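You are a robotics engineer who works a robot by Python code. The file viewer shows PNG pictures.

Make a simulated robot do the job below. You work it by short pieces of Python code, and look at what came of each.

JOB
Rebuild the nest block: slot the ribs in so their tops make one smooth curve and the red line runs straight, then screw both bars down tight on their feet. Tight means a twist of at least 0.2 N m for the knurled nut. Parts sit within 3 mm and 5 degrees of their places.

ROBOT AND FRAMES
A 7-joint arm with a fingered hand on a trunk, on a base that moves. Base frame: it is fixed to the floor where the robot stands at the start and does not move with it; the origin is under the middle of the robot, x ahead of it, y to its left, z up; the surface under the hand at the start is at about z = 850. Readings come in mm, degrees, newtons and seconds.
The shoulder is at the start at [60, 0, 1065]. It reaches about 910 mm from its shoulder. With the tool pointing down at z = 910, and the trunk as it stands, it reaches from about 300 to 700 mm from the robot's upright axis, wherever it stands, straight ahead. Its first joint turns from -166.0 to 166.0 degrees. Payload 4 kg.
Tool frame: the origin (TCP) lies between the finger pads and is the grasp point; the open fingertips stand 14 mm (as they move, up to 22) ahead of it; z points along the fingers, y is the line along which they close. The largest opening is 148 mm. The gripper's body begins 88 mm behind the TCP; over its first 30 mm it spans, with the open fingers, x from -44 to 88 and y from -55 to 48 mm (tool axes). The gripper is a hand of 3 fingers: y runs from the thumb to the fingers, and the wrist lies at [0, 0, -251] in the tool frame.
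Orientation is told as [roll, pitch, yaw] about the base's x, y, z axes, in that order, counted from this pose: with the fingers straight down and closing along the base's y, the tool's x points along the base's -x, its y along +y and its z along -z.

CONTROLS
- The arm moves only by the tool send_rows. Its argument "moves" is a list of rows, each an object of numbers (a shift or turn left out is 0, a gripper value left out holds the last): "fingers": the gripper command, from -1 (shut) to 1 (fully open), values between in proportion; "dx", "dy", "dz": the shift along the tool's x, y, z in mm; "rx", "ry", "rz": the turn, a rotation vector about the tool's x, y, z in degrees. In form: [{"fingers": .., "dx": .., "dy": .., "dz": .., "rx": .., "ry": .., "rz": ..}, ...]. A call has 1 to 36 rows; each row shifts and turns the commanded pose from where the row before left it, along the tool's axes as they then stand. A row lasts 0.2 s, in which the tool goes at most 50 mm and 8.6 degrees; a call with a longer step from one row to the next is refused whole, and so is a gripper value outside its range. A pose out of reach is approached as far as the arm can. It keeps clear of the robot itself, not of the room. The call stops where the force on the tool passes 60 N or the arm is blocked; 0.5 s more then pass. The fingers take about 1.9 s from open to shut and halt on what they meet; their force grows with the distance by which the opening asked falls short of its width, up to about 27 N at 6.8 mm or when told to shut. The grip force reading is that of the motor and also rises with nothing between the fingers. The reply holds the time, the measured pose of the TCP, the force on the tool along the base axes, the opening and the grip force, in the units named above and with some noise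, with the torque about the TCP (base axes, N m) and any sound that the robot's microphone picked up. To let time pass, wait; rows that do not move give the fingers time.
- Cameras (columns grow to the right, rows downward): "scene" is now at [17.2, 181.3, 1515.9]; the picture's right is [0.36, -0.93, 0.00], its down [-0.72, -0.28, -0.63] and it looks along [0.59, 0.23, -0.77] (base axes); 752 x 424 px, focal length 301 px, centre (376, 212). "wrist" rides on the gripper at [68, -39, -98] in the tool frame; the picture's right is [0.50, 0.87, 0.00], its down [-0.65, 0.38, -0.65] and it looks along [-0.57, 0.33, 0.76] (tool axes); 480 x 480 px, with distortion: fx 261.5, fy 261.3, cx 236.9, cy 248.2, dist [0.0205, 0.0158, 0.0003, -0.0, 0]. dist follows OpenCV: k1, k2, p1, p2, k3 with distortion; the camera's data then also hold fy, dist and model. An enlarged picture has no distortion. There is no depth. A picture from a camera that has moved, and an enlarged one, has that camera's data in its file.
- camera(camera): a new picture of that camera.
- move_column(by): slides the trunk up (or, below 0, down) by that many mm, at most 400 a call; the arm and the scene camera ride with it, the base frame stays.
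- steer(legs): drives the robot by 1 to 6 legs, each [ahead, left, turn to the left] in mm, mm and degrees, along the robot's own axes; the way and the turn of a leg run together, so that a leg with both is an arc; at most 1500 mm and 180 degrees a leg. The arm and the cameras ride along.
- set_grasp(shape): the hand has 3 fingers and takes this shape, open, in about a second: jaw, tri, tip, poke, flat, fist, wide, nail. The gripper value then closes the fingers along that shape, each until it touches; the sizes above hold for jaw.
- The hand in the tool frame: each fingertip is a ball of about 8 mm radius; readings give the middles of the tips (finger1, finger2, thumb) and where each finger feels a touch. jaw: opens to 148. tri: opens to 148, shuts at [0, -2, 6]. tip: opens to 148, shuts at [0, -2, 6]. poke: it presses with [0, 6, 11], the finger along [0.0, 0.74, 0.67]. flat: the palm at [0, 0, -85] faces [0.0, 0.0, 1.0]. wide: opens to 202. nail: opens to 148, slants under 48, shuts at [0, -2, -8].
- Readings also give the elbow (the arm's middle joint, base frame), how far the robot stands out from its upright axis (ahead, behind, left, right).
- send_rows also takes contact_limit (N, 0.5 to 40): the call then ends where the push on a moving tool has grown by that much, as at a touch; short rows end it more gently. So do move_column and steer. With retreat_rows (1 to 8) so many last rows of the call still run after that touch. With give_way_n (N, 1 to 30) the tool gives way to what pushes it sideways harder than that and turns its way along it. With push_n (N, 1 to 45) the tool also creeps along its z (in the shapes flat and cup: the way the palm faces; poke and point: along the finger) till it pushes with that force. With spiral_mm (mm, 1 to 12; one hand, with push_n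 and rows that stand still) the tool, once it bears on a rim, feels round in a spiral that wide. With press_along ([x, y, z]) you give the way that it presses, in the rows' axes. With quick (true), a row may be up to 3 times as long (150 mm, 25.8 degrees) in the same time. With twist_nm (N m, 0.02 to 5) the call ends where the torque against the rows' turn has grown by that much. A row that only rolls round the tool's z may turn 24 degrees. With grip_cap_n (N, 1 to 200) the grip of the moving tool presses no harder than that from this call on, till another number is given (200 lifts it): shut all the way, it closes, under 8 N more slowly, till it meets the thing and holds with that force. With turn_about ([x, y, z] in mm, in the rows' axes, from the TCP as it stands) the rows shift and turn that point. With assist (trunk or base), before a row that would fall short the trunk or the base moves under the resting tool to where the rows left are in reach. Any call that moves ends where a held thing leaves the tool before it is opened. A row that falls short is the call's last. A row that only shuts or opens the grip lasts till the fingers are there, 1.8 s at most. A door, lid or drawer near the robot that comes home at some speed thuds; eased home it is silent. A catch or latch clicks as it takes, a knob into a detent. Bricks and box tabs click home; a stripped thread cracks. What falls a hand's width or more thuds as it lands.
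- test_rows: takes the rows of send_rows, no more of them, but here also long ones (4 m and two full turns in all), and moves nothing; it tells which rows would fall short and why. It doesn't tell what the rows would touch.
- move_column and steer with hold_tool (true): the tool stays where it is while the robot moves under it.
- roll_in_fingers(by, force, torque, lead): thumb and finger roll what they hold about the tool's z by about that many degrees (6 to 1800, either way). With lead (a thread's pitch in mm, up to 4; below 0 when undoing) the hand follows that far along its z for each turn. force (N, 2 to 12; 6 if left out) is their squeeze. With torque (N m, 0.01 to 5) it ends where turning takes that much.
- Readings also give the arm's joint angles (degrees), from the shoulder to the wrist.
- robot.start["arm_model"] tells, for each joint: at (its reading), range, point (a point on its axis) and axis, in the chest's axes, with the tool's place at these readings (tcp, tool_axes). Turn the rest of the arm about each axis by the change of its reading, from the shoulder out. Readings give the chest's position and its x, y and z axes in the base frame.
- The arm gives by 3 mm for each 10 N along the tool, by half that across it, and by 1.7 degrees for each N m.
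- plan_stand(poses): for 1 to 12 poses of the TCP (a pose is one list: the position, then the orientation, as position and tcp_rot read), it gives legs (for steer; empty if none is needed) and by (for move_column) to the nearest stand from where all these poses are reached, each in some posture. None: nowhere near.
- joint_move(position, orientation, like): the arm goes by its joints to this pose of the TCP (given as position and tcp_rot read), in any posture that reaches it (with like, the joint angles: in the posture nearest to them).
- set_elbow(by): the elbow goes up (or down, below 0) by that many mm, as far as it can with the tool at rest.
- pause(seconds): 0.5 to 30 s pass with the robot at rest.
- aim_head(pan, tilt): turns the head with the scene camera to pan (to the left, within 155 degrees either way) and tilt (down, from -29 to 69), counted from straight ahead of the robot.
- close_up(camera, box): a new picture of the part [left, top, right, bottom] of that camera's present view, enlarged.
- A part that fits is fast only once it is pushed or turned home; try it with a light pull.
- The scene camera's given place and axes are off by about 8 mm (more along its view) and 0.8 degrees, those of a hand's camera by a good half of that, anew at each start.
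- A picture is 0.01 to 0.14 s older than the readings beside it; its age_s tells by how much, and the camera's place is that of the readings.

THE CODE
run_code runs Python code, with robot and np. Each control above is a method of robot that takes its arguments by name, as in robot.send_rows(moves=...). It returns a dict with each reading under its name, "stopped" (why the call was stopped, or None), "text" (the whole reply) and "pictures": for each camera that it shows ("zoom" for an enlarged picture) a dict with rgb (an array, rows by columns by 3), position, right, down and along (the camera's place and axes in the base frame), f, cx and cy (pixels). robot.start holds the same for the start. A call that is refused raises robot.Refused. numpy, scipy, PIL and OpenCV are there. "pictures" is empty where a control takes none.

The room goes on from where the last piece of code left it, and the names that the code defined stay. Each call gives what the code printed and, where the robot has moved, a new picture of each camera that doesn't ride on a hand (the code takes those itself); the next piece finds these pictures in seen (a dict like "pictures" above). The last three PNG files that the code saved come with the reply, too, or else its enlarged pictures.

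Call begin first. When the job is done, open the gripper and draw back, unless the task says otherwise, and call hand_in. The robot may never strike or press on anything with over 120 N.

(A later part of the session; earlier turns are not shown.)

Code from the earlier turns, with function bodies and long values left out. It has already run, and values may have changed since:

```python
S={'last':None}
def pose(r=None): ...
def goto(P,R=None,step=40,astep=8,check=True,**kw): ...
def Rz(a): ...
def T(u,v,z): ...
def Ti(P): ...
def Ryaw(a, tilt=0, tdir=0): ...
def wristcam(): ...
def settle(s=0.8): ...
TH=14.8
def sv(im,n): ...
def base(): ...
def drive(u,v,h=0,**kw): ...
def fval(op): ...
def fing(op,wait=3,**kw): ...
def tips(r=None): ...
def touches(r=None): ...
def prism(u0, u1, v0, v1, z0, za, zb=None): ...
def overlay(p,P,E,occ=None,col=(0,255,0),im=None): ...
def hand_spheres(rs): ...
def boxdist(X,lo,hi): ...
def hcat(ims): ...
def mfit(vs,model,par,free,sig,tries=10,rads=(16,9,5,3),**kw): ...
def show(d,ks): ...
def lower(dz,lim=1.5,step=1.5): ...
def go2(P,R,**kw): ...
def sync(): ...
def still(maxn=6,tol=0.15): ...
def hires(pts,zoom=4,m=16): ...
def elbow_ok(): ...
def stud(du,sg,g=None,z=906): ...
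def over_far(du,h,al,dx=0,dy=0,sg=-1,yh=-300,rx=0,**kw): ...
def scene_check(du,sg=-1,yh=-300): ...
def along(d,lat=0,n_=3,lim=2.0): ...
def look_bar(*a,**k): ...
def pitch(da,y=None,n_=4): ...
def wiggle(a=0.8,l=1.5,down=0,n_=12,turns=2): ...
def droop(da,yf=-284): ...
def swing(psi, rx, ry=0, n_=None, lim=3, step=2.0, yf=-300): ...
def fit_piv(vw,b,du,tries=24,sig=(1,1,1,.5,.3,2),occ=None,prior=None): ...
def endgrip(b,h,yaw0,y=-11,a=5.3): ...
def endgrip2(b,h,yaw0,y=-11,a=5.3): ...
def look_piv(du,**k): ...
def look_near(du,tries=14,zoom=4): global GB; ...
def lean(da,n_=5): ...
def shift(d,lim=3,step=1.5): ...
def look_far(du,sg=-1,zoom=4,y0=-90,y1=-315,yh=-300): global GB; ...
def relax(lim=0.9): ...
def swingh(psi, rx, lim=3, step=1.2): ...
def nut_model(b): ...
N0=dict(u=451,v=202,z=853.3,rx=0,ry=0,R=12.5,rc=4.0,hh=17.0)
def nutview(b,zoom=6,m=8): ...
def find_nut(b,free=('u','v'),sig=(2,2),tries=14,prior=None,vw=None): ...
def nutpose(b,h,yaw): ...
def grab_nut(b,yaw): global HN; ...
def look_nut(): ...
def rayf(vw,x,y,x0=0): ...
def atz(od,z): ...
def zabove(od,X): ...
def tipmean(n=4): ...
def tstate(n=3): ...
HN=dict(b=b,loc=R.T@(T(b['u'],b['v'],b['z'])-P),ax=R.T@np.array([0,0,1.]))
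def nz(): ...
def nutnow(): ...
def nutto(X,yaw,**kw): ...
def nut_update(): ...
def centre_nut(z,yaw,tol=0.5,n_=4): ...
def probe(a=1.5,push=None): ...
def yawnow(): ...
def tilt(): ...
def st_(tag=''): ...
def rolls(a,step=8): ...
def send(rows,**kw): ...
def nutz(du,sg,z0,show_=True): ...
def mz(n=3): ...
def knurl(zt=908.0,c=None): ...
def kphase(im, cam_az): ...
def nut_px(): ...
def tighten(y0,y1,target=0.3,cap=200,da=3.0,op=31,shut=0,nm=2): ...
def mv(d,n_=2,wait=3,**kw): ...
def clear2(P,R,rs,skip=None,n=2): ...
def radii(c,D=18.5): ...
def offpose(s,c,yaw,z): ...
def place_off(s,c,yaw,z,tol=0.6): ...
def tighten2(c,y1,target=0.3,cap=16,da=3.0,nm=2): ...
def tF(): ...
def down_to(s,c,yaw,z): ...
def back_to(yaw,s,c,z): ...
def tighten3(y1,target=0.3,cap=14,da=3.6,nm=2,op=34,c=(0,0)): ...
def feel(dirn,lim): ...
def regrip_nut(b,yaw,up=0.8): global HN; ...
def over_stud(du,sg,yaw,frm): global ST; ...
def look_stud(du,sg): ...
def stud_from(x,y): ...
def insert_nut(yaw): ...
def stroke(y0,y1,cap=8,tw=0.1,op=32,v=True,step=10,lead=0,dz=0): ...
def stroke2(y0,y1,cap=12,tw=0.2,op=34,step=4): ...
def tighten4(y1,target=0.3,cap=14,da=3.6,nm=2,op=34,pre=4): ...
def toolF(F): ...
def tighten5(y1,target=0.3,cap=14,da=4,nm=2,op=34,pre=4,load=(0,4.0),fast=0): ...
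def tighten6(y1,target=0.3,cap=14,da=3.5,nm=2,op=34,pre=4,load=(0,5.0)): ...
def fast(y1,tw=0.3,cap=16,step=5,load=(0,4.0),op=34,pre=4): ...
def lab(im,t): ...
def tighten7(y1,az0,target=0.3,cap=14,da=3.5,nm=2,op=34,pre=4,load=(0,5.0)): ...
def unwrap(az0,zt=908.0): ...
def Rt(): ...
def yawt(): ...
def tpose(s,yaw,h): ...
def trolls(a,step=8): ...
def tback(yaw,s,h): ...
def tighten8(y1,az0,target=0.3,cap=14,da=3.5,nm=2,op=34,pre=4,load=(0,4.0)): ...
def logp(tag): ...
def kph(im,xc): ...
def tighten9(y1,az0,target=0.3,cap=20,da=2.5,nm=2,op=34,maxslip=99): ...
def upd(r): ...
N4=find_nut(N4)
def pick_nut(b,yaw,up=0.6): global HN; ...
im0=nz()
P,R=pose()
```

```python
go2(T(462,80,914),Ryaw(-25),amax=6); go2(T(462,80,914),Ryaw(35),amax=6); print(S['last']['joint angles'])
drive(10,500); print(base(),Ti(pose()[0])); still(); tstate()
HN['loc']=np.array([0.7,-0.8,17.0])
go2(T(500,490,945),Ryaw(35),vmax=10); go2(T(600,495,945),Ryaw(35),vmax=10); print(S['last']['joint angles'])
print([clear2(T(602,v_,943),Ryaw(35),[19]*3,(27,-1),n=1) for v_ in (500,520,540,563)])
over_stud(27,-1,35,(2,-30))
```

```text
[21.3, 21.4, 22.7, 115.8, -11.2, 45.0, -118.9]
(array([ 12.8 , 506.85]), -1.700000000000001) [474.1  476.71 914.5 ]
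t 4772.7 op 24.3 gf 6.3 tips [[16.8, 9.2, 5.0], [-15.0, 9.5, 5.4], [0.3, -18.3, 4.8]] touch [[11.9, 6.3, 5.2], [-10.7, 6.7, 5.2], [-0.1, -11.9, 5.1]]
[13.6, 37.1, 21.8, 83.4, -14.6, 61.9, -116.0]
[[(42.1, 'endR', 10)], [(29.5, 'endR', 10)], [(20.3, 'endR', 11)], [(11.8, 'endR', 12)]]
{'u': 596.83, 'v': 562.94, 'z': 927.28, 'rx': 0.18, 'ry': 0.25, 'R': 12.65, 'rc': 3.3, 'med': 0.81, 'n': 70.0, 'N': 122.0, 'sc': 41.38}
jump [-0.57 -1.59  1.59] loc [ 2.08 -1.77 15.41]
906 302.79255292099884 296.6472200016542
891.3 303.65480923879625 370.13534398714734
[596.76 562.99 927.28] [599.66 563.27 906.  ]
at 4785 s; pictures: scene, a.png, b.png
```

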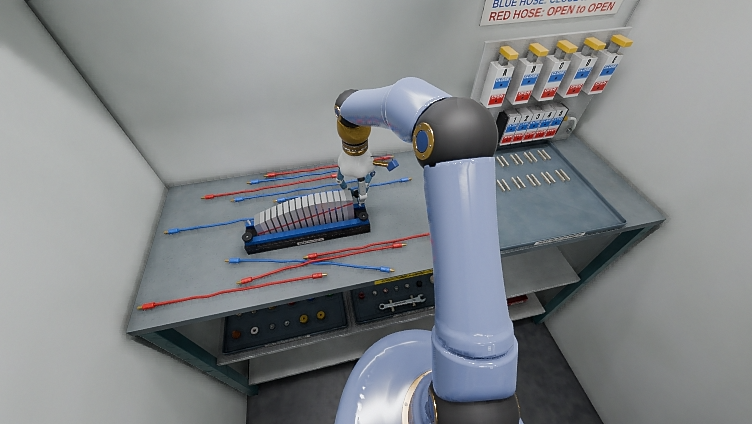

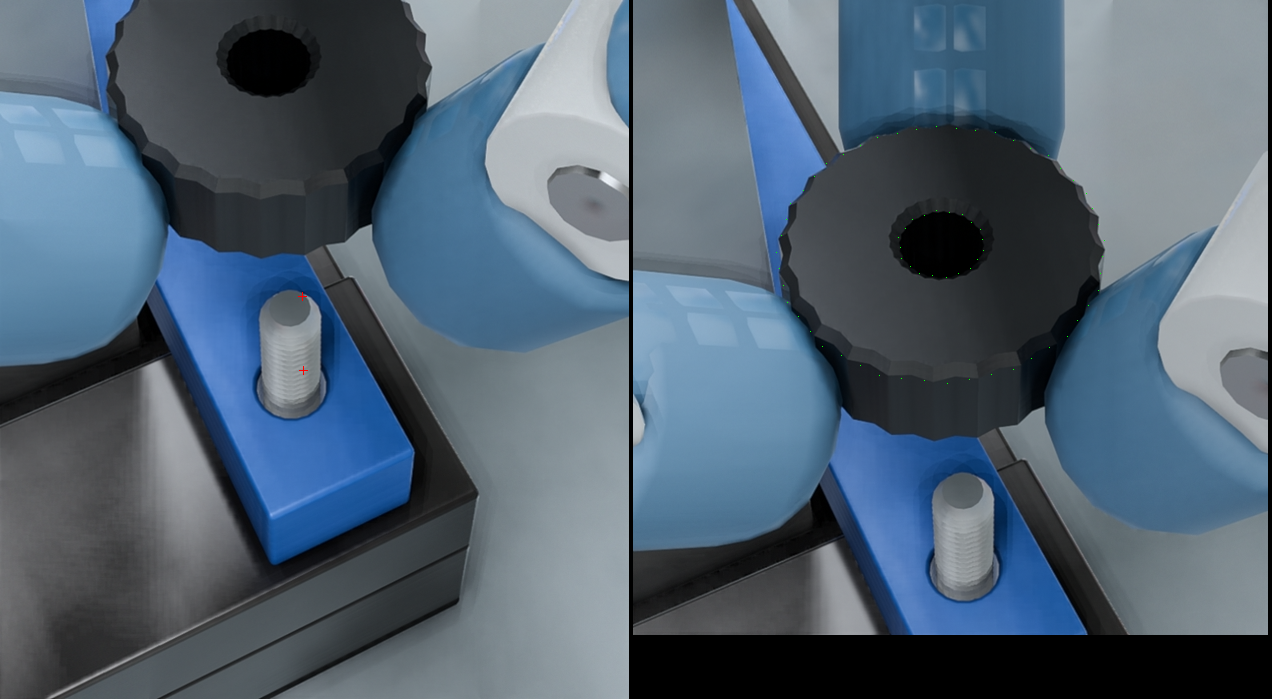

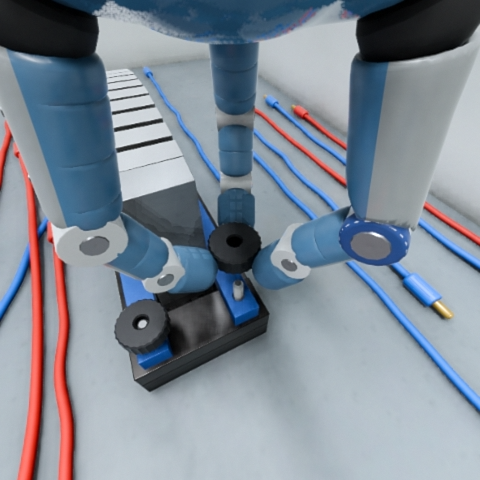

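```python
ST=stud_from(290,308); print(ST); HN['loc']=np.array([1.0,-0.8,17.0]); SBR=ST.copy()
insert_nut(35); sv(hcat([nz(),S['wp']['rgb'][::-1,::-1]]),'a')
```

```text
[598.03 562.67 906.  ]
nut-stud [-0.12  0.5   3.38]
lowered 4.3 stop stopped in row 6: the force on the tool changed by as much as was asked; the commanded pose now lies on the row's line, as far along as the tool got F [-0.25  0.1   1.01]
nut-stud [1.  0.3 0.1]
lowered 1.1 stop stopped in row 3: the force on the tool changed by as much as was asked; the commanded pose now lies on the row's line, as far along as the tool got F [-0.2  -0.01  1.22]
nut-stud [-0.4  1.6  0.2]
lowered -0.2 stop stopped in row 4: the force on the tool changed by as much as was asked; the commanded pose now lies on the row's line, as far along as the tool got F [ 0.19 -0.3   0.81]
nut-stud [-0.8  2.2 -0.9]
lowered 3.2 stop stopped in row 3: the force on the tool changed by as much as was asked; the commanded pose now lies on the row's line, as far along as the tool got F [ 0.26 -0.43  1.06]
nut-stud [-1.2  1.   1.2]
lowered -0.0 stop stopped in row 3: the force on the tool changed by as much as was asked; the commanded pose now lies on the row's line, as far along as the tool got F [ 0.05 -0.02  1.01]
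nut-stud [-0.4  0.5 -1. ]
lowered 1.2 stop stopped in row 3: the force on the tool changed by as much as was asked; the commanded pose now lies on the row's line, as far along as the tool got F [-0.14 -0.19  1.51]
nut-stud [-2.   2.4 -1.9]
lowered 0.7 stop stopped in row 3: the force on the tool changed by as much as was asked; the commanded pose now lies on the row's line, as far along as the tool got F [0.24 0.26 1.44]
nut-stud [-1.5  2.1 -1.3]
lowered 0.2 stop stopped in row 3: the force on the tool changed by as much as was asked; the commanded pose now lies on the row's line, as far along as the tool got F [-0.32 -0.22  1.41]
nut-stud [-1.5  1.9 -0.8]
t 4829.9 op 22.7 gf 6.0 tips [[16.5, 9.1, 4.7], [-15.4, 9.0, 5.0], [0.0, -17.9, 5.6]] touch [[12.1, 6.1, 5.2], [-11.1, 5.8, 5.1], [0.0, -13.3, 5.8]]
F [0.39 0.32 2.08] M [-0.02  0.01 -0.01] gf 5.3 op 22.8 z 921.9
at 4831 s; pictures: scene, a.png
```

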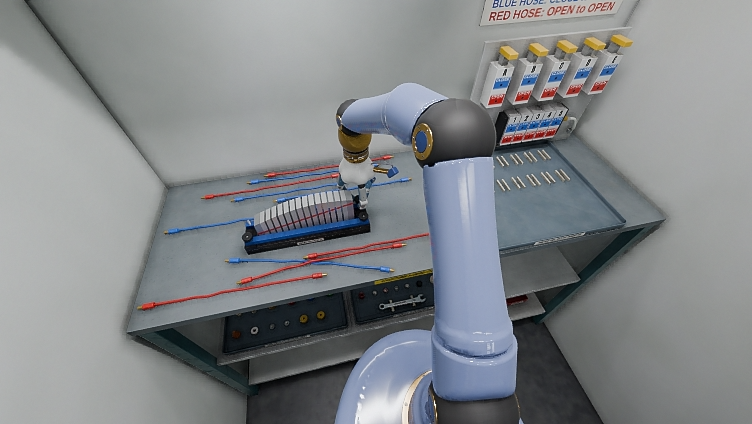

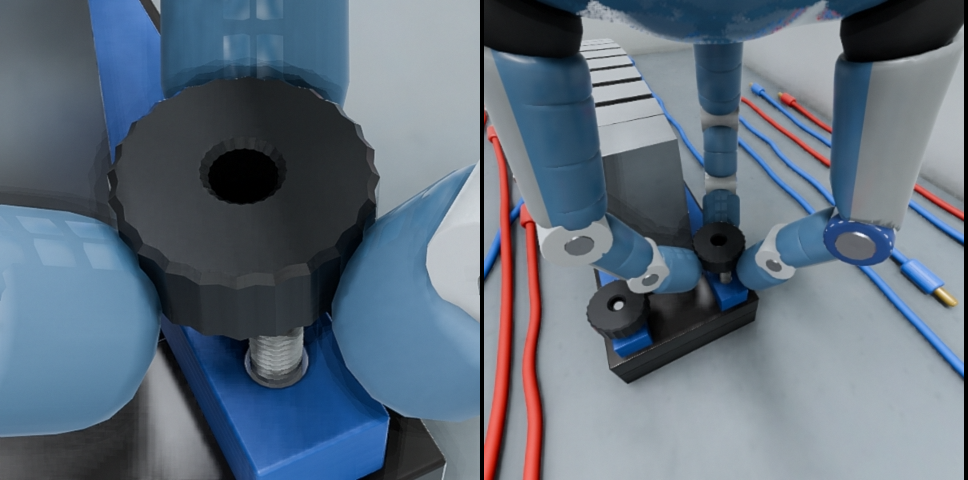

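```python
mv((0,0,2),1); mv((1.8,-3.0,0),2); print(nutnow()[1]-ST); im0=nz()
lower(13,lim=1.5,step=0.8); still(); print(nutnow()[1]-ST); sv(hcat([im0,nz(),S['wp']['rgb'][::-1,::-1]]),'a')
```

```text
(0, 0, 2) yaw 34.9 P [596.5 565.2 921.7] F [-0.3  0.1  0.1] Mz 0.02 op 22.9 gf 5.6 
    [0.02 0.26] [-15.4, 9.0, 5.0] [[583.1, 563.7, 916.7], [602.1, 576.1, 917.1], [603.7, 554.7, 915.6]]
(1.8, -3.0, 0) yaw 34.9 P [598.8 562.1 924.1] F [-0.2  0.2 -0.5] Mz 0.0 op 22.9 gf 5.8 
    [-0.04  0.29] [-15.4, 9.0, 5.0] [[585.0, 559.9, 918.7], [603.8, 573.3, 918.7], [605.8, 552.1, 917.6]]
[ 0.39 -1.7   1.14]
lowered 12.0 stop stopped in row 15: the force on the tool changed by as much as was asked; the commanded pose now lies on the row's line, as far along as the tool got F [ 0.9   0.28 -0.43]
[  1.04  -1.96 -11.46]
at 4837 s; pictures: scene, a.png
```

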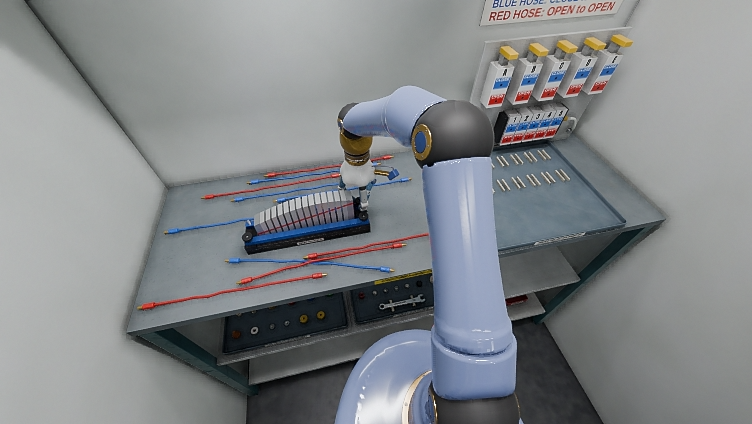

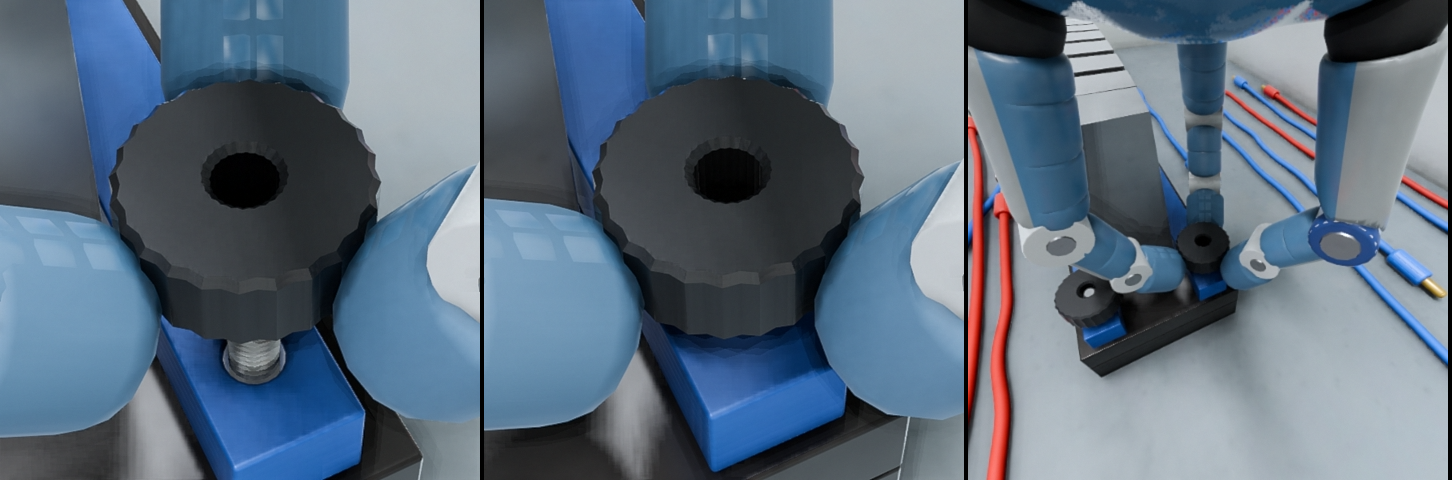

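```python
mv((0.6,0.2,-0.8),1)
send(rolls(yawnow()-21,4)+[{}]*2,twist_nm=0.15); sync(); st_('turned'); send([{'fingers':fval(31)}]+[{}]*3); still(); st_('open'); print(touches()); im0=nz()
for i in range(12):
    o=stroke(51,20,lead=0.05,dz=0.8 if i<4 else 0,op=31)
    if o['stop']: break
nutz(27,-1,895); st_(); sv(hcat([im0,nz(),S['wp']['rgb'][::-1,::-1]]),'a')
```

```text
(0.6, 0.2, -0.8) yaw 34.9 P [599.4 561.8 911.5] F [ 0.9 -0.1 -0.8] Mz 0.0 op 24.2 gf 6.7 
    [0.09 0.31] [-15.4, 9.0, 5.0] [[586.4, 560.2, 906.8], [605.1, 573.3, 906.9], [605.8, 552.0, 906.4]]
turned yaw 21.0 P [600.1 561.9 911.8] F [-0.7 -0.6 -0. ] Mz -0.01 op 24.6 gf 6.0 
open yaw 21.0 P [600.1 562.  912.2] F [ 0.   0.  -0.2] Mz 0.03 op 32.3 gf 0.0 
[None, None, None]
gf 8.0 Fc [ 0.  -0.   0.3] 0.02 Fe [-0.9 -0.4  0.2] Mz 0.03 yaw 20 P [600.4 562.4 911.6]  
gf 5.8 Fc [ 0.2 -0.3 -0. ] 0.0 Fe [-1.5 -0.4  1. ] Mz 0.03 yaw 20 P [600.3 560.6 911.2]  
gf 8.2 Fc [ 0.1  0.  -0.1] 0.02 Fe [ 0.  -1.  -0.1] Mz 0.04 yaw 20 P [601.2 562.3 910.7]  
gf 5.1 Fc [0.5 0.1 0.2] 0.01 Fe [-0.7 -0.   0.3] Mz 0.01 yaw 20 P [600.3 561.9 910.9]  
gf 8.2 Fc [-0.3 -0.1  0.2] 0.02 Fe [-1.1 -1.1  0.9] Mz 0.04 yaw 20 P [600.6 561.6 911.5]  
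gf 7.8 Fc [-0.1  0.3 -0. ] 0.02 Fe [-0.9 -0.1  1.1] Mz 0.02 yaw 20 P [600.2 562.9 910.3]  
gf 6.1 Fc [-0.6  0.1  0.2] 0.04 Fe [-0.6 -0.2 -0.8] Mz 0.05 yaw 20 P [600.6 561.6 911.2]  
gf 5.5 Fc [-0.4 -0.3  0.1] 0.01 Fe [-0.8 -0.5  0.8] Mz 0.04 yaw 20 P [600.2 561.3 911.8]  
gf 5.1 Fc [-0.2 -0.3  0.2] -0.01 Fe [-0.4  0.  -0.3] Mz 0.03 yaw 20 P [601.5 561.7 910. ]  
gf 7.8 Fc [0.1 0.  0.3] 0.01 Fe [-1.5 -0.3 -0.5] Mz 0.02 yaw 20 P [600.2 561.8 909.7]  
gf 5.5 Fc [ 0.3 -0.  -0.1] 0.04 Fe [-1. -0.  0.] Mz 0.01 yaw 20 P [600.4 562.6 910.2]  
gf 5.6 Fc [-0.1 -0.3  0.3] -0.01 Fe [-0.7 -1.   0.4] Mz -0.01 yaw 20 P [599.7 561.9 911.3]  
nut fit [598.3 560.2 912.1] n 59 on the stud axis: bottom z 891.43 side 0.83
 yaw 20.1 P [599.3 561.6 911.8] F [0.2 0.1 0.2] Mz 0.0 op 31.2 gf 0.1
at 4901 s; pictures: scene, a.png
```

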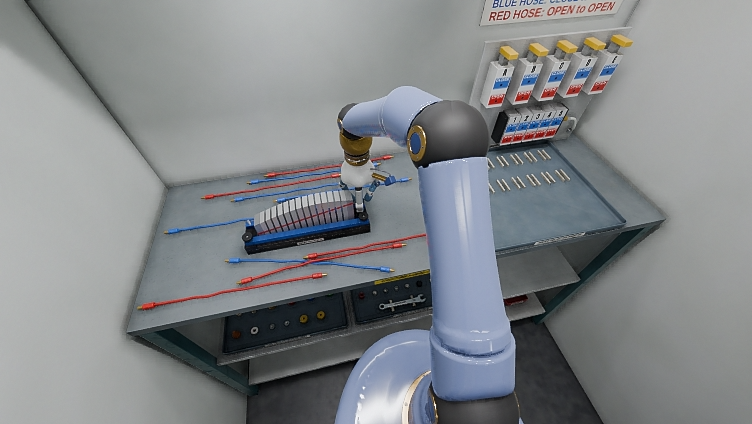

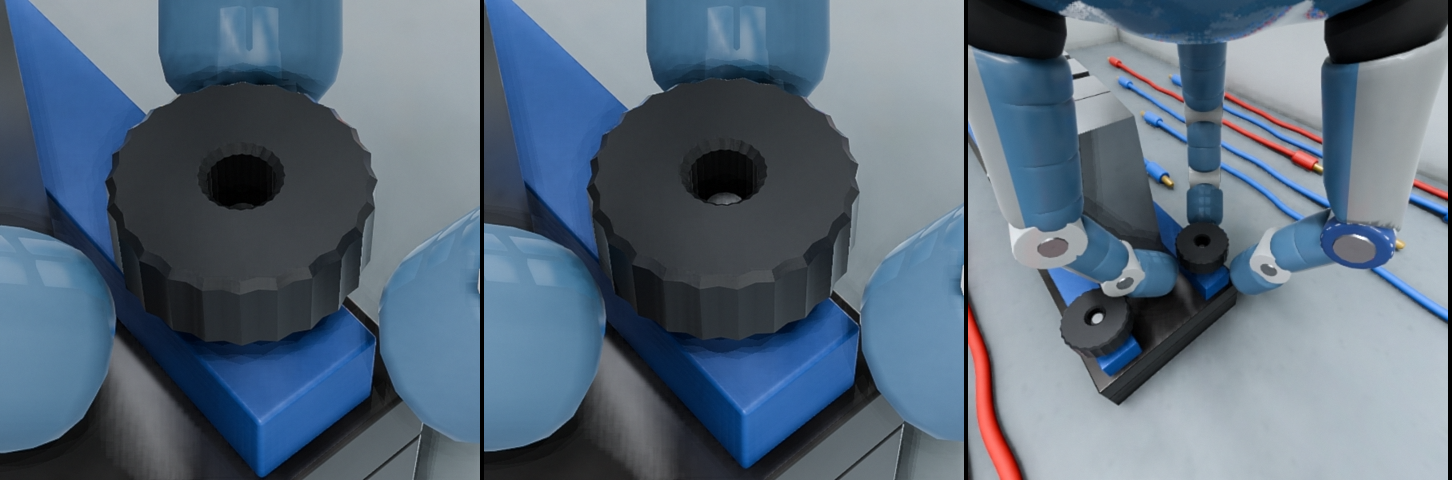

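```python
mv((-0.4,0,0),1); im0=nz()
for i in range(30):
    o=stroke(51,20,lead=0.015,op=31,tw=0.085)
    if o['stop']: break
st_(); sv(hcat([im0,nz(),wristcam()['rgb'][::-1,::-1]]),'a')
```

```text
(-0.4, 0, 0) yaw 20.1 P [599.3 561.6 911.8] F [-0.  -0.1  0. ] Mz 0.0 op 31.2 gf 0.0 
    [0.09 0.14] [-20.5, 10.3, 6.0] [None, None, None]
gf 7.4 Fc [-0.2 -0.2  0. ] -0.01 Fe [-1.5  0.4  0.3] Mz 0.04 yaw 20 P [599.5 561.6 910.4]  
gf 5.1 Fc [ 0.3 -0.1  0.2] 0.02 Fe [-1.7 -0.4  0. ] Mz -0.02 yaw 20 P [599.8 562.3 910.2]  
gf 8.5 Fc [-0.3 -0.2  0.2] 0.05 Fe [-1.1 -0.7 -0.4] Mz 0.01 yaw 20 P [599.7 562.4 910.5]  
gf 5.6 Fc [ 0.  -0.2  0.3] 0.03 Fe [-0.3  0.3 -0.2] Mz 0.03 yaw 20 P [601.2 560.2 910.1]  
gf 5.7 Fc [-0.3  0.1 -0.1] 0.03 Fe [-0.9  0.4  0.2] Mz 0.05 yaw 20 P [600.4 561.7 910.8]  
gf 5.5 Fc [ 0.5 -0.5  0.3] -0.01 Fe [-0.9 -2.2 -0.5] Mz 0.04 yaw 20 P [601.5 562.6 909.8]  
gf 5.1 Fc [-0.4  0.5  0.1] 0.0 Fe [-2.1 -0.8  0.3] Mz 0.01 yaw 20 P [600.1 561.6 910.6]  
gf 5.3 Fc [0.1 0.  0.1] -0.03 Fe [0.5 1.6 0. ] Mz 0.07 yaw 20 P [599.8 561.4 910.6]  
gf 7.8 Fc [-0.1 -0.2  0.3] 0.04 Fe [-0.7  0.2 -0.4] Mz -0.01 yaw 20 P [599.4 562.5 911.4]  
gf 7.5 Fc [ 0.2 -0.1  0. ] 0.01 Fe [ 0.2 -1.3  0.7] Mz 0.03 yaw 20 P [599.3 561.4 911.4]  
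gf 8.3 Fc [-0.3 -0.   0.1] -0.02 Fe [-1.5 -0.4 -0.6] Mz 0.03 yaw 20 P [599.2 561.2 911.5]  
gf 8.3 Fc [ 0.2 -0.3  0.4] 0.02 Fe [-0.8 -0.6 -0.3] Mz -0.01 yaw 20 P [600.4 562.  911. ]  
gf 5.6 Fc [0.4 0.1 0.2] 0.03 Fe [-0.7 -1.5 -0.2] Mz 0.01 yaw 20 P [600.3 563.2 911.3]  
gf 7.2 Fc [-0.  -0.1  0.3] 0.03 Fe [-1.3 -0.8 -0.4] Mz 0.0 yaw 20 P [600.  562.6 909.9]  
gf 5.5 Fc [ 0.1 -0.4  0.2] 0.01 Fe [-0.6 -0.8  0.4] Mz 0.03 yaw 20 P [600.5 562.3 909.5]  
gf 6.2 Fc [-0.1 -0.5  0.1] 0.01 Fe [-1.1 -0.1 -0.2] Mz 0.05 yaw 20 P [600.  562.3 909.4]  
gf 5.6 Fc [-0.3 -0.3 -0.1] -0.01 Fe [-0.8  0.4  0.7] Mz 0.04 yaw 20 P [599.7 563.1 911.6]  
gf 7.8 Fc [-0.1  0.3  0.2] 0.03 Fe [-0.9 -0.3  1.5] Mz 0.04 yaw 20 P [599.  562.  911.4]  
gf 5.7 Fc [-0.3 -0.1  0.1] 0.01 Fe [-2.   0.6 -0.8] Mz 0.05 yaw 20 P [599.6 563.4 909.7]  
gf 5.8 Fc [-0.1  0.   0.6] 0.04 Fe [-0.5 -0.3  0.2] Mz 0.0 yaw 20 P [600.7 563.1 909.9]  
gf 8.0 Fc [-0.3  0.2  0.2] 0.01 Fe [-0.2 -0.3  0.1] Mz 0.0 yaw 20 P [600.8 563.2 909.5]  
gf 5.7 Fc [-0.3  0.3  0.1] 0.03 Fe [-1.   0.6 -0.3] Mz 0.04 yaw 20 P [600.7 563.1 911.3]  
gf 7.9 Fc [-0.3  0.2 -0.1] -0.03 Fe [-1.2 -0.1  0.1] Mz 0.01 yaw 20 P [599.8 563.2 909.7]  
gf 6.8 Fc [0.1 0.6 0.3] 0.0 Fe [-1.  -0.7  0.3] Mz 0.04 yaw 20 P [599.3 562.4 910.5]  
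gf 4.9 Fc [-0.2  0.3  0.3] 0.03 Fe [-0.4  0.5  1.4] Mz 0.02 yaw 20 P [599.7 561.7 911.4]  
gf 7.3 Fc [-0.1  0.1  0.1] 0.01 Fe [-1.3 -1.4 -0.1] Mz 0.05 yaw 20 P [600.5 561.7 910.7]  
gf 8.4 Fc [ 0.2  0.  -0. ] 0.02 Fe [0.7 0.2 0. ] Mz 0.04 yaw 20 P [600.  561.4 909.7]  
gf 7.6 Fc [ 0.7 -0.1  0. ] 0.02 Fe [ 0.5 -1.3  0.1] Mz -0.01 yaw 20 P [599.9 561.5 909.8]  
gf 5.9 Fc [-0.2 -0.   0. ] 0.01 Fe [ 0.4 -0.8 -0.2] Mz 0.0 yaw 20 P [600.1 562.1 910.1]  
gf 8.0 Fc [0.3 0.1 0.2] 0.02 Fe [0.1 0.2 0.2] Mz -0.02 yaw 20 P [600.1 562.5 911.6]  
 yaw 20.1 P [598.9 562.7 910.6] F [-0.  -0.5 -0.8] Mz 0.02 op 31.1 gf 0.1
at 5046 s; pictures: scene, a.png
```

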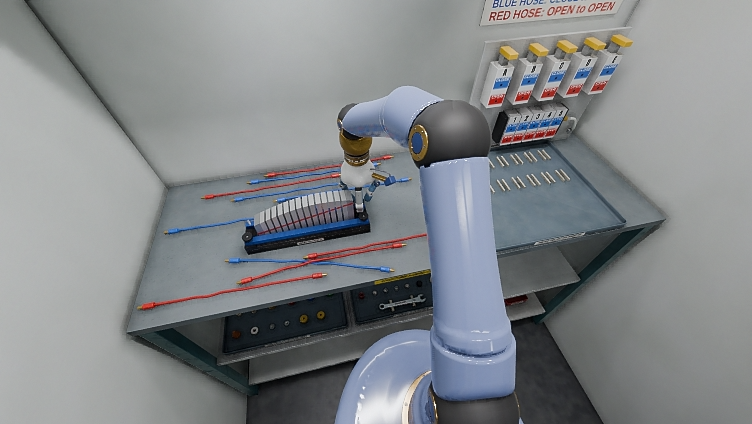

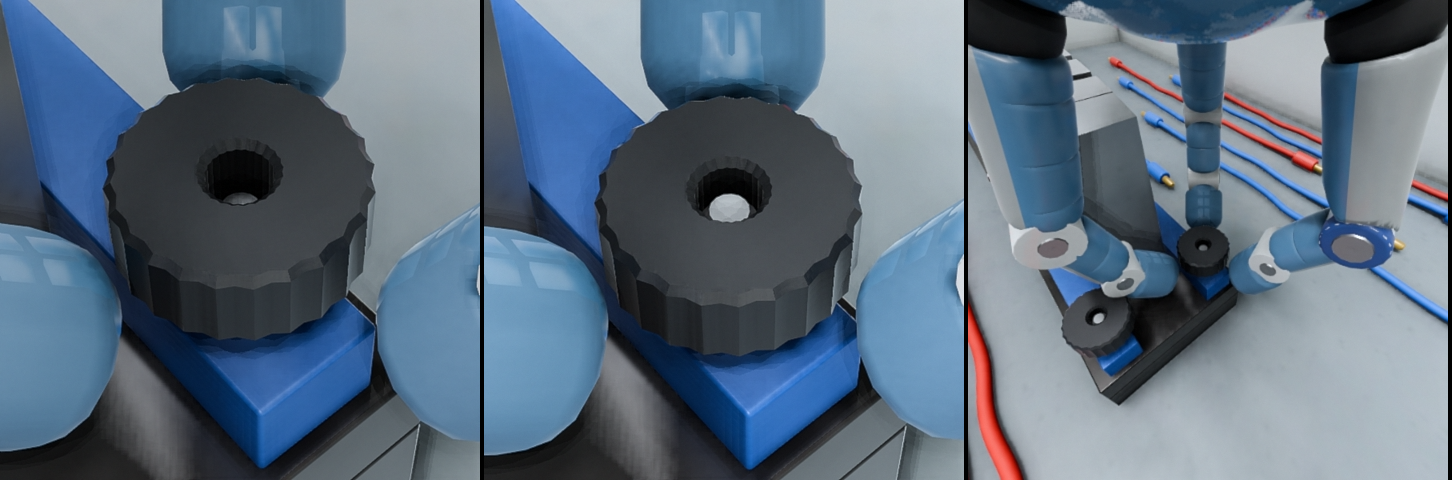

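```python
mv((0,0,-0.9),1); im0=nz()
for i in range(16):
    o=stroke(51,20,lead=0.0,op=31,tw=0.075)
    if o['stop']: break
st_(); sv(hcat([im0,nz(),wristcam()['rgb'][::-1,::-1]]),'a')
```

```text
(0, 0, -0.9) yaw 20.1 P [599.6 562.4 910.2] F [-0.3  0.3  0.1] Mz 0.01 op 32.7 gf 0.0 
    [0.21 0.02] [-19.6, 12.2, 6.0] [None, None, None]
gf 7.9 Fc [-0.7  0.   0. ] -0.01 Fe [-0.5  1.3 -1.3] Mz -0.01 yaw 20 P [600.2 562.9 909.5]  
gf 5.4 Fc [ 0.3 -0.1  0.2] 0.03 Fe [ 0.2 -1.1  0.8] Mz 0.01 yaw 20 P [600.1 562.3 910.5]  
gf 5.5 Fc [-0.4  0.   0.1] 0.04 Fe [-1.4 -0.6 -1. ] Mz 0.04 yaw 20 P [600.2 563.3 909.4]  
gf 8.5 Fc [ 0.  -0.2  0.2] 0.04 Fe [-0.6 -1.1 -0.1] Mz 0.02 yaw 20 P [598.8 562.1 910.3]  
gf 7.9 Fc [-0.2  0.2 -0. ] 0.02 Fe [-0.9 -1.6 -0.4] Mz 0.06 yaw 20 P [599.8 561.1 907.4]  
gf 5.9 Fc [-0.4  0.3 -0.1] 0.02 Fe [0.7 0.1 1.4] Mz 0.03 yaw 20 P [600.9 563.  910.5]  
gf 5.7 Fc [-0.   0.   0.2] 0.01 Fe [-1.6 -1.3  0.8] Mz 0.04 yaw 20 P [600.3 563.8 909.4]  
gf 5.7 Fc [-0.7 -0.1  0.2] 0.05 Fe [-0.8 -0.7 -0.5] Mz 0.02 yaw 20 P [600.2 562.2 909.2]  
gf 7.7 Fc [-0.1  0.2  0.2] 0.01 Fe [-0.5  1.1 -0.2] Mz 0.07 yaw 20 P [600.1 563.  909. ]  
gf 7.5 Fc [-0.2  0.3 -0. ] 0.03 Fe [-0.4 -0.9  0.3] Mz 0.07 yaw 20 P [600.4 562.1 909.7]  
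gf 5.7 Fc [ 0.5 -0.6  0. ] 0.02 Fe [-0.5 -0.6  0. ] Mz 0.06 yaw 26 P [600.1 562.5 909.8]  ('stopped in row 4: ', [[587.1, 562.9, 904.1], [607.1, 572.7, 903.3], [603.8, 551.0, 903.6]])
 yaw 26.4 P [600.5 562.6 910.7] F [ 0.1 -0.4 -0.6] Mz 0.06 op 31.5 gf 0.1
at 5101 s; pictures: scene, a.png
```

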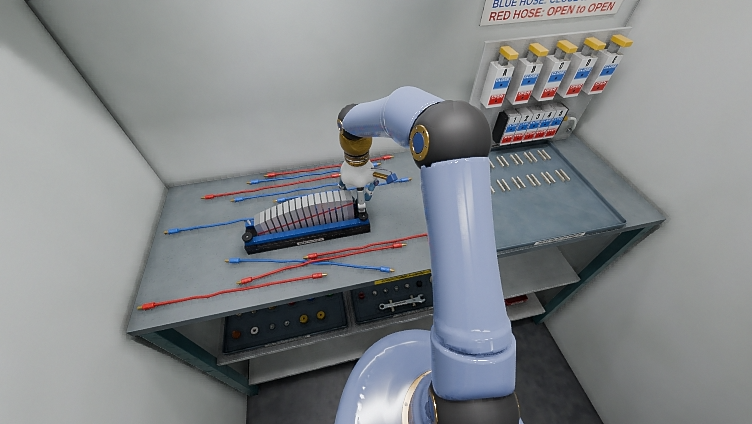

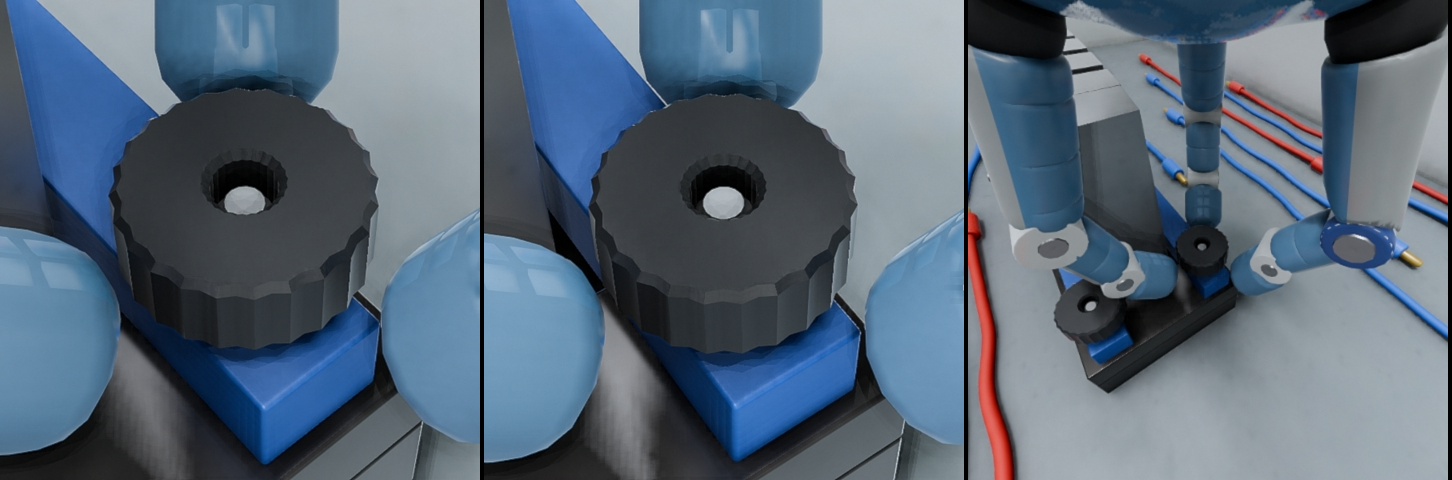

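```python
sync(); goto(T(599.8,562.2,912),Ryaw(35),step=2,astep=5,contact_limit=4); goto(T(600,562,945),Ryaw(35),step=4,contact_limit=4); go2(T(600,495,950),Ryaw(35)); go2(T(480,480,960),Ryaw(0)); go2(T(470,470,960),Ryaw(-30))
drive(0,200); print(base(),Ti(pose()[0])); fing(50,4,grip_cap_n=6)
NF={**N0,'u':452.5,'v':235,'hh':10.0,'rc':3.3}
P,R=nutpose(NF,55,-30); go2(P,R); still()
vw=hires([T(452+x,235+y,853+z) for x in (-25,25) for y in (-25,30) for z in (0,17)],zoom=5,m=4); S['sv']=vw; sv(vw['rgb'][::-1,::-1],'a'); sv(S['wp']['rgb'][::-1,::-1],'b')
```

```text
(array([ -3.34, 196.78]), -2.1000000000000014) [455.55 158.7  961.  ]
at 5120 s; pictures: scene, a.png, b.png
```

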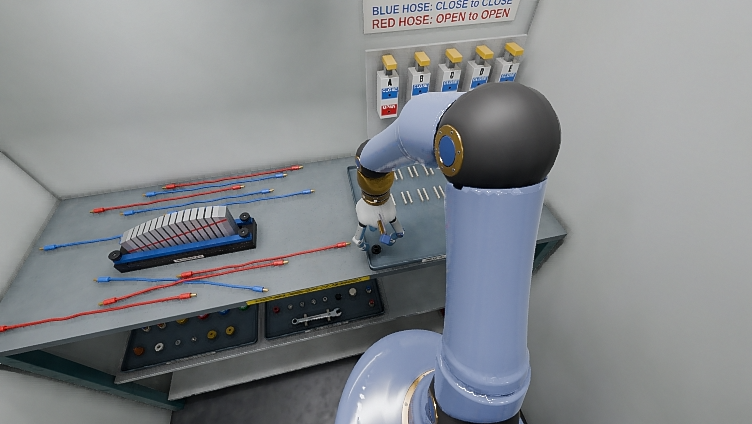

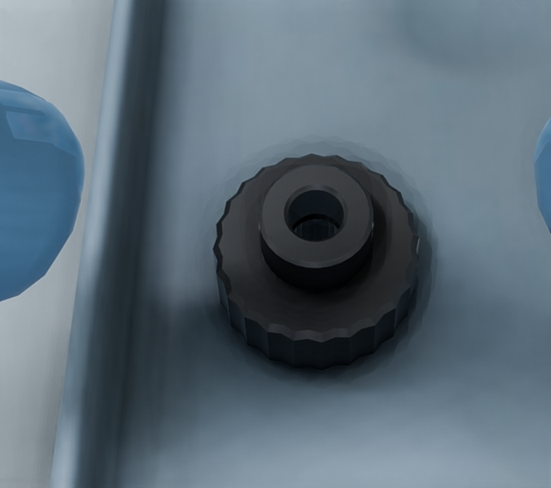

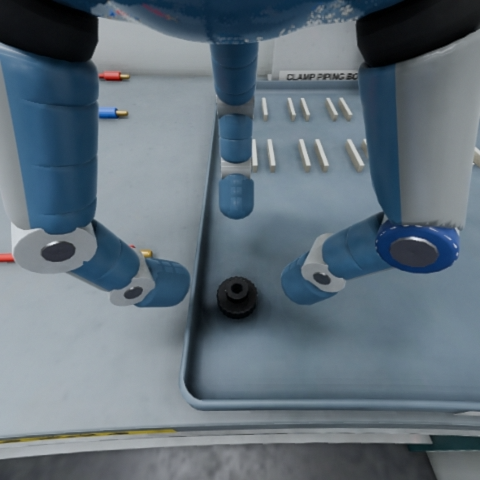

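```python
X=atz(rayf(S['sv'],316,214),853.3+16.6); print(X); NF.update(u=X[0],v=X[1])
fing(34,3); R=Ryaw(0); tgt={**NF,'v':NF['v']-2.0}
go2(*nutpose(tgt,45,0)); go2(*nutpose(tgt,25,0),vmax=6); still(); goto(*nutpose(tgt,14,0),step=2,contact_limit=2); still(); print(touches(),Ti(tips())); im0=nz()
lower(6,lim=1.2,step=0.8); still(); print(touches()); sv(hcat([im0,nz(),S['wp']['rgb'][::-1,::-1]]),'a')
```

```text
[449.66 233.38 869.9 ]
[None, None, None] [[429.1  243.22 867.12]
 [472.7  243.34 867.16]
 [450.32 206.08 867.07]]
lowered 4.2 stop stopped in row 7: the force on the tool changed by as much as was asked; the commanded pose now lies on the row's line, as far along as the tool got F [ 0.3  -0.32  0.72]
[None, [470.7, 242.1, 855.7], None]
at 5133 s; pictures: scene, a.png
```

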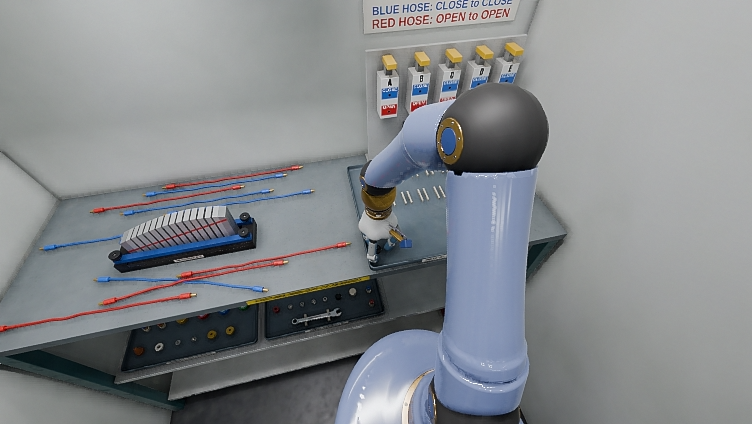

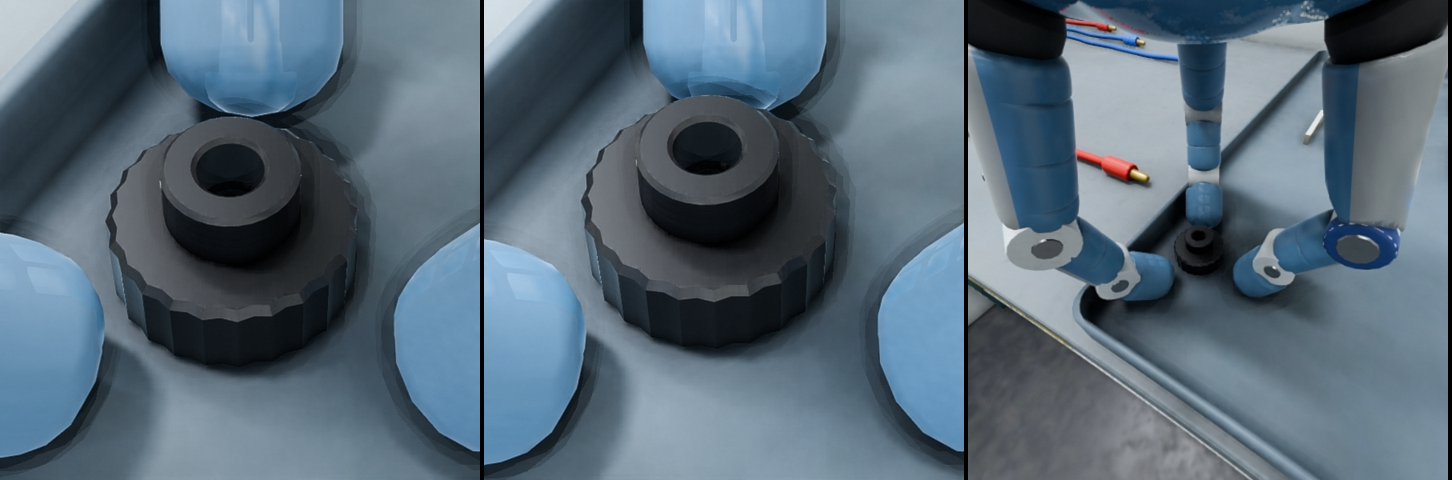

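```python
fing(26,3); mv((0,0,1.0),1); P,R=pose(); z0=P[2]
for (uu,vv) in ((460,200),(475,130),(485,60)):
    r=goto(T(uu,vv,z0),R,step=5,contact_limit=3); still(); st_(); print(touches())
    if r['stopped']: break
sv(hcat([nz(),S['wp']['rgb'][::-1,::-1]]),'a')
```

```text
(0, 0, 1.0) yaw 0.0 P [449.6 230.8 871.1] F [ 0.2 -0.2 -0.3] Mz 0.01 op 29.0 gf 6.0 
    [0.16 0.12] [-15.8, 9.5, 4.2] [[438.6, 236.9, 864.7], [461.0, 236.7, 864.7], [449.1, 218.1, 865.5]]
 yaw -0.1 P [459.7 201.4 871.1] F [0.1 0.2 0.5] Mz 0.01 op 28.6 gf 6.2 
[[448.8, 207.6, 863.8], [470.7, 206.8, 865.0], [459.1, 187.8, 864.8]]
STOPPED stopped in row 6: the force on the tool changed by as much as was asked; the commanded pose now lies on the row's line, as far along as the tool got
 yaw -0.1 P [463.6 181.5 871.4] F [-0.3 -0.2  0.2] Mz -0.02 op 25.7 gf 0.6 
[None, None, [463.3, 168.5, 863.3]]
at 5142 s; pictures: scene, a.png
```

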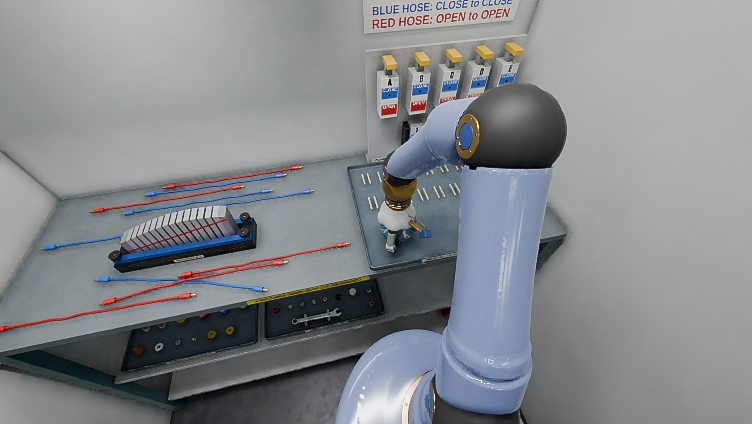

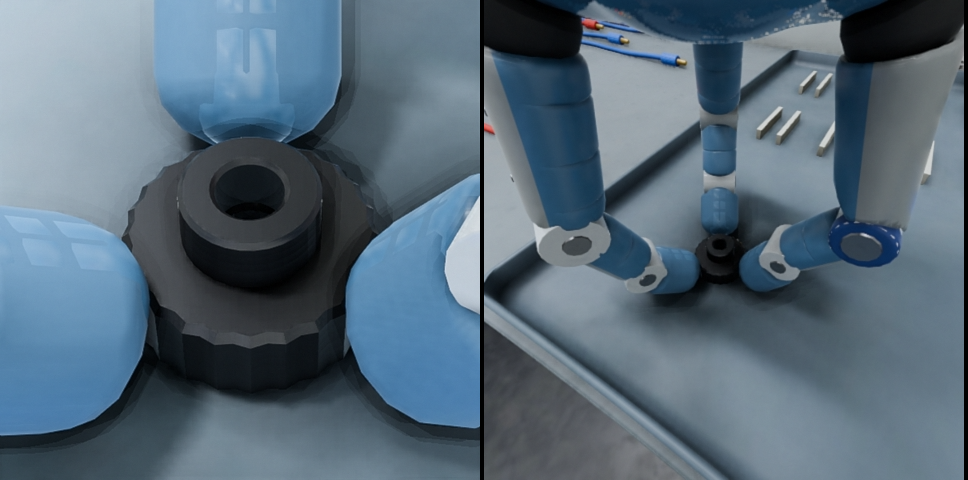

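```python
fing(30,3); mv((0,0,-0.5),1); P,R=pose(); z0=P[2]
for (uu,vv) in ((475,130),(482,70)):
    r=goto(T(uu,vv,z0),R,step=5,contact_limit=3); still(); st_(); print(touches())
    if r['stopped']: break
im0=nz(); mv((0,2.5,0),1); fing(38,3); P,R=pose(); go2(P+[0,0,70],R,vmax=8); still()
sv(hcat([im0,S['wp']['rgb'][::-1,::-1]]),'a')
```

```text
(0, 0, -0.5) yaw -0.1 P [463.6 181.6 871.2] F [-0.  -0.1  0. ] Mz 0.02 op 31.7 gf 0.1 
    [0.1  0.14] [-19.6, 9.9, 6.4] [None, None, None]
 yaw -0.1 P [475.4 129.6 871.3] F [-0.1  0.3 -0. ] Mz -0.01 op 32.3 gf 0.0 
[None, None, None]
 yaw -0.0 P [481.4  70.6 872.1] F [-0.   0.   0.1] Mz 0.02 op 31.2 gf 0.0 
[None, None, None]
(0, 2.5, 0) yaw -0.1 P [482.5  73.6 870.1] F [-0.1 -0.3 -0.2] Mz -0.02 op 31.6 gf 0.1 
    [ 0.05 -0.26] [-19.9, 12.8, 5.6] [[469.7, 83.4, 862.9], None, None]
at 5158 s; pictures: scene, a.png
```

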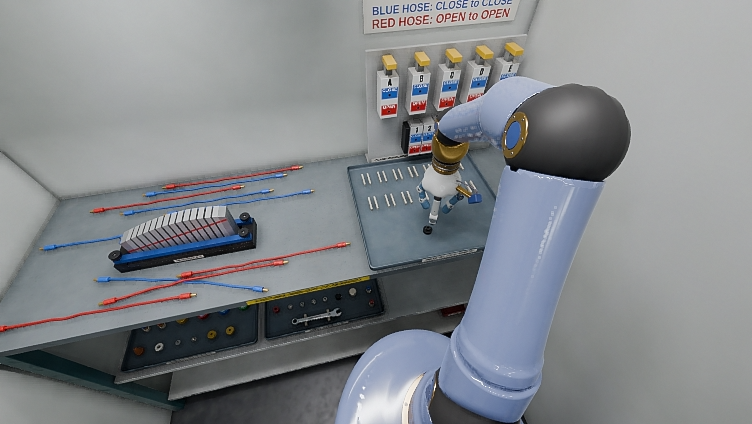

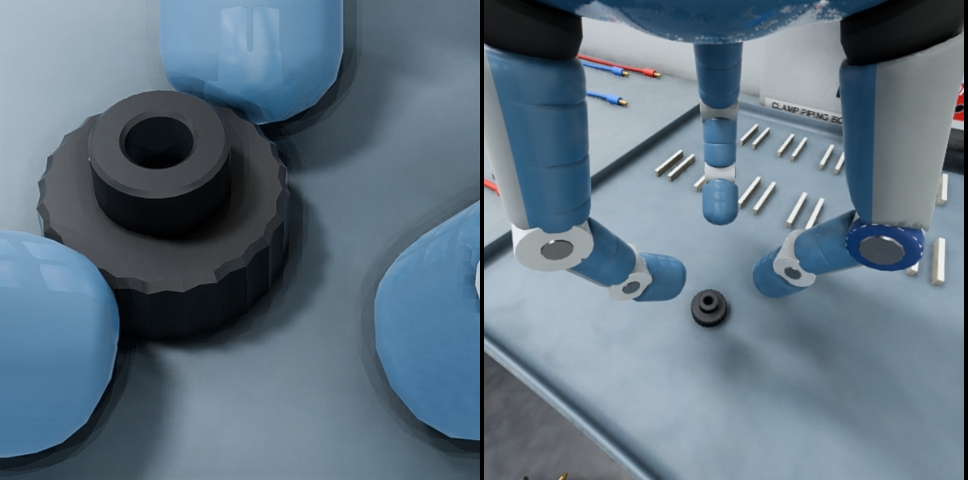

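```python
def flip_model(b):
    V=list(prism(-9,9,-9,9,0.5,9.4)); E=[]
    for r_,z_,n_ in ((12.55,9.6,16),(6.85,16.1,12),(3.5,16.6,10)):
        i0=len(V); k_=1/np.cos(np.pi/n_/1.732); V+=[[r_*k_*np.cos(a),r_*k_*np.sin(a),z_] for a in np.arange(n_)*2*np.pi/n_]; E+=[(0,i0+i,i0+(i+1)%n_) for i in range(n_)]
    return [(np.array(V,float)+np.array([b['u'],b['v'],b['z']]))@Rz(TH).T],E
def find_flip(b,sig=(2,2),tries=12):
    still(); vw=nutview(b); f=mfit([vw],flip_model,b,['u','v'],list(sig),rads=(24,12,6,3),ds=1.0,tries=tries,minc=1.5); show(f,['u','v']); S['im']=overlay(vw,*flip_model(f))[::-1,::-1]; return f
NF=find_flip({**NF,'u':482,'v':81}); im0=S['im']
upd(robot.set_grasp(shape='nail')); fing(42,6,grip_cap_n=5); tl=tipmean(); print(tl)
R=Ryaw(0); go2(T(NF['u'],NF['v'],853.3+35-8),R,vmax=8); NF=find_flip(NF,sig=(1,1),tries=8)
goto(T(NF['u'],NF['v'],853.3+16-8),R,step=2,contact_limit=1.5); still(); print(touches(),Ti(tips()))
lower(12,lim=2,step=0.8); still(); print(touches(),Ti(tips()),pose()[0][2]); tstate(); sv(hcat([im0,nz(),S['wp']['rgb'][::-1,::-1]]),'a')
```

```text
{'u': 481.38, 'v': 81.38, 'med': 0.85, 'n': 21.0, 'N': 34.0, 'sc': 12.24}
[[ 25.4  14.3  -9.3]
 [-24.9  14.5  -8.2]
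 [ -0.4 -29.1  -8.2]]
{'u': 479.75, 'v': 79.53, 'med': 1.12, 'n': 17.0, 'N': 40.0, 'sc': 13.34}
[None, None, None] [[456.64  94.95 870.7 ]
 [506.94  95.02 869.57]
 [482.33  51.48 869.81]]
lowered 7.2 stop stopped in row 12: the force on the tool changed by as much as was asked; the commanded pose now lies on the row's line, as far along as the tool got F [-0.42  0.45  0.72]
[None, [501.0, 94.0, 852.7], None] [[455.31  95.31 862.56]
 [505.41  95.37 860.83]
 [481.17  51.94 861.61]] 853.302
t 5177.8 op 41.4 gf 0.0 tips [[25.4, 14.3, -9.3], [-24.7, 14.3, -7.6], [-0.4, -29.1, -8.2]] touch [[nan, nan, nan], [-20.1, 14.6, -0.4], [nan, nan, nan]]
at 5178 s; pictures: scene, a.png
```

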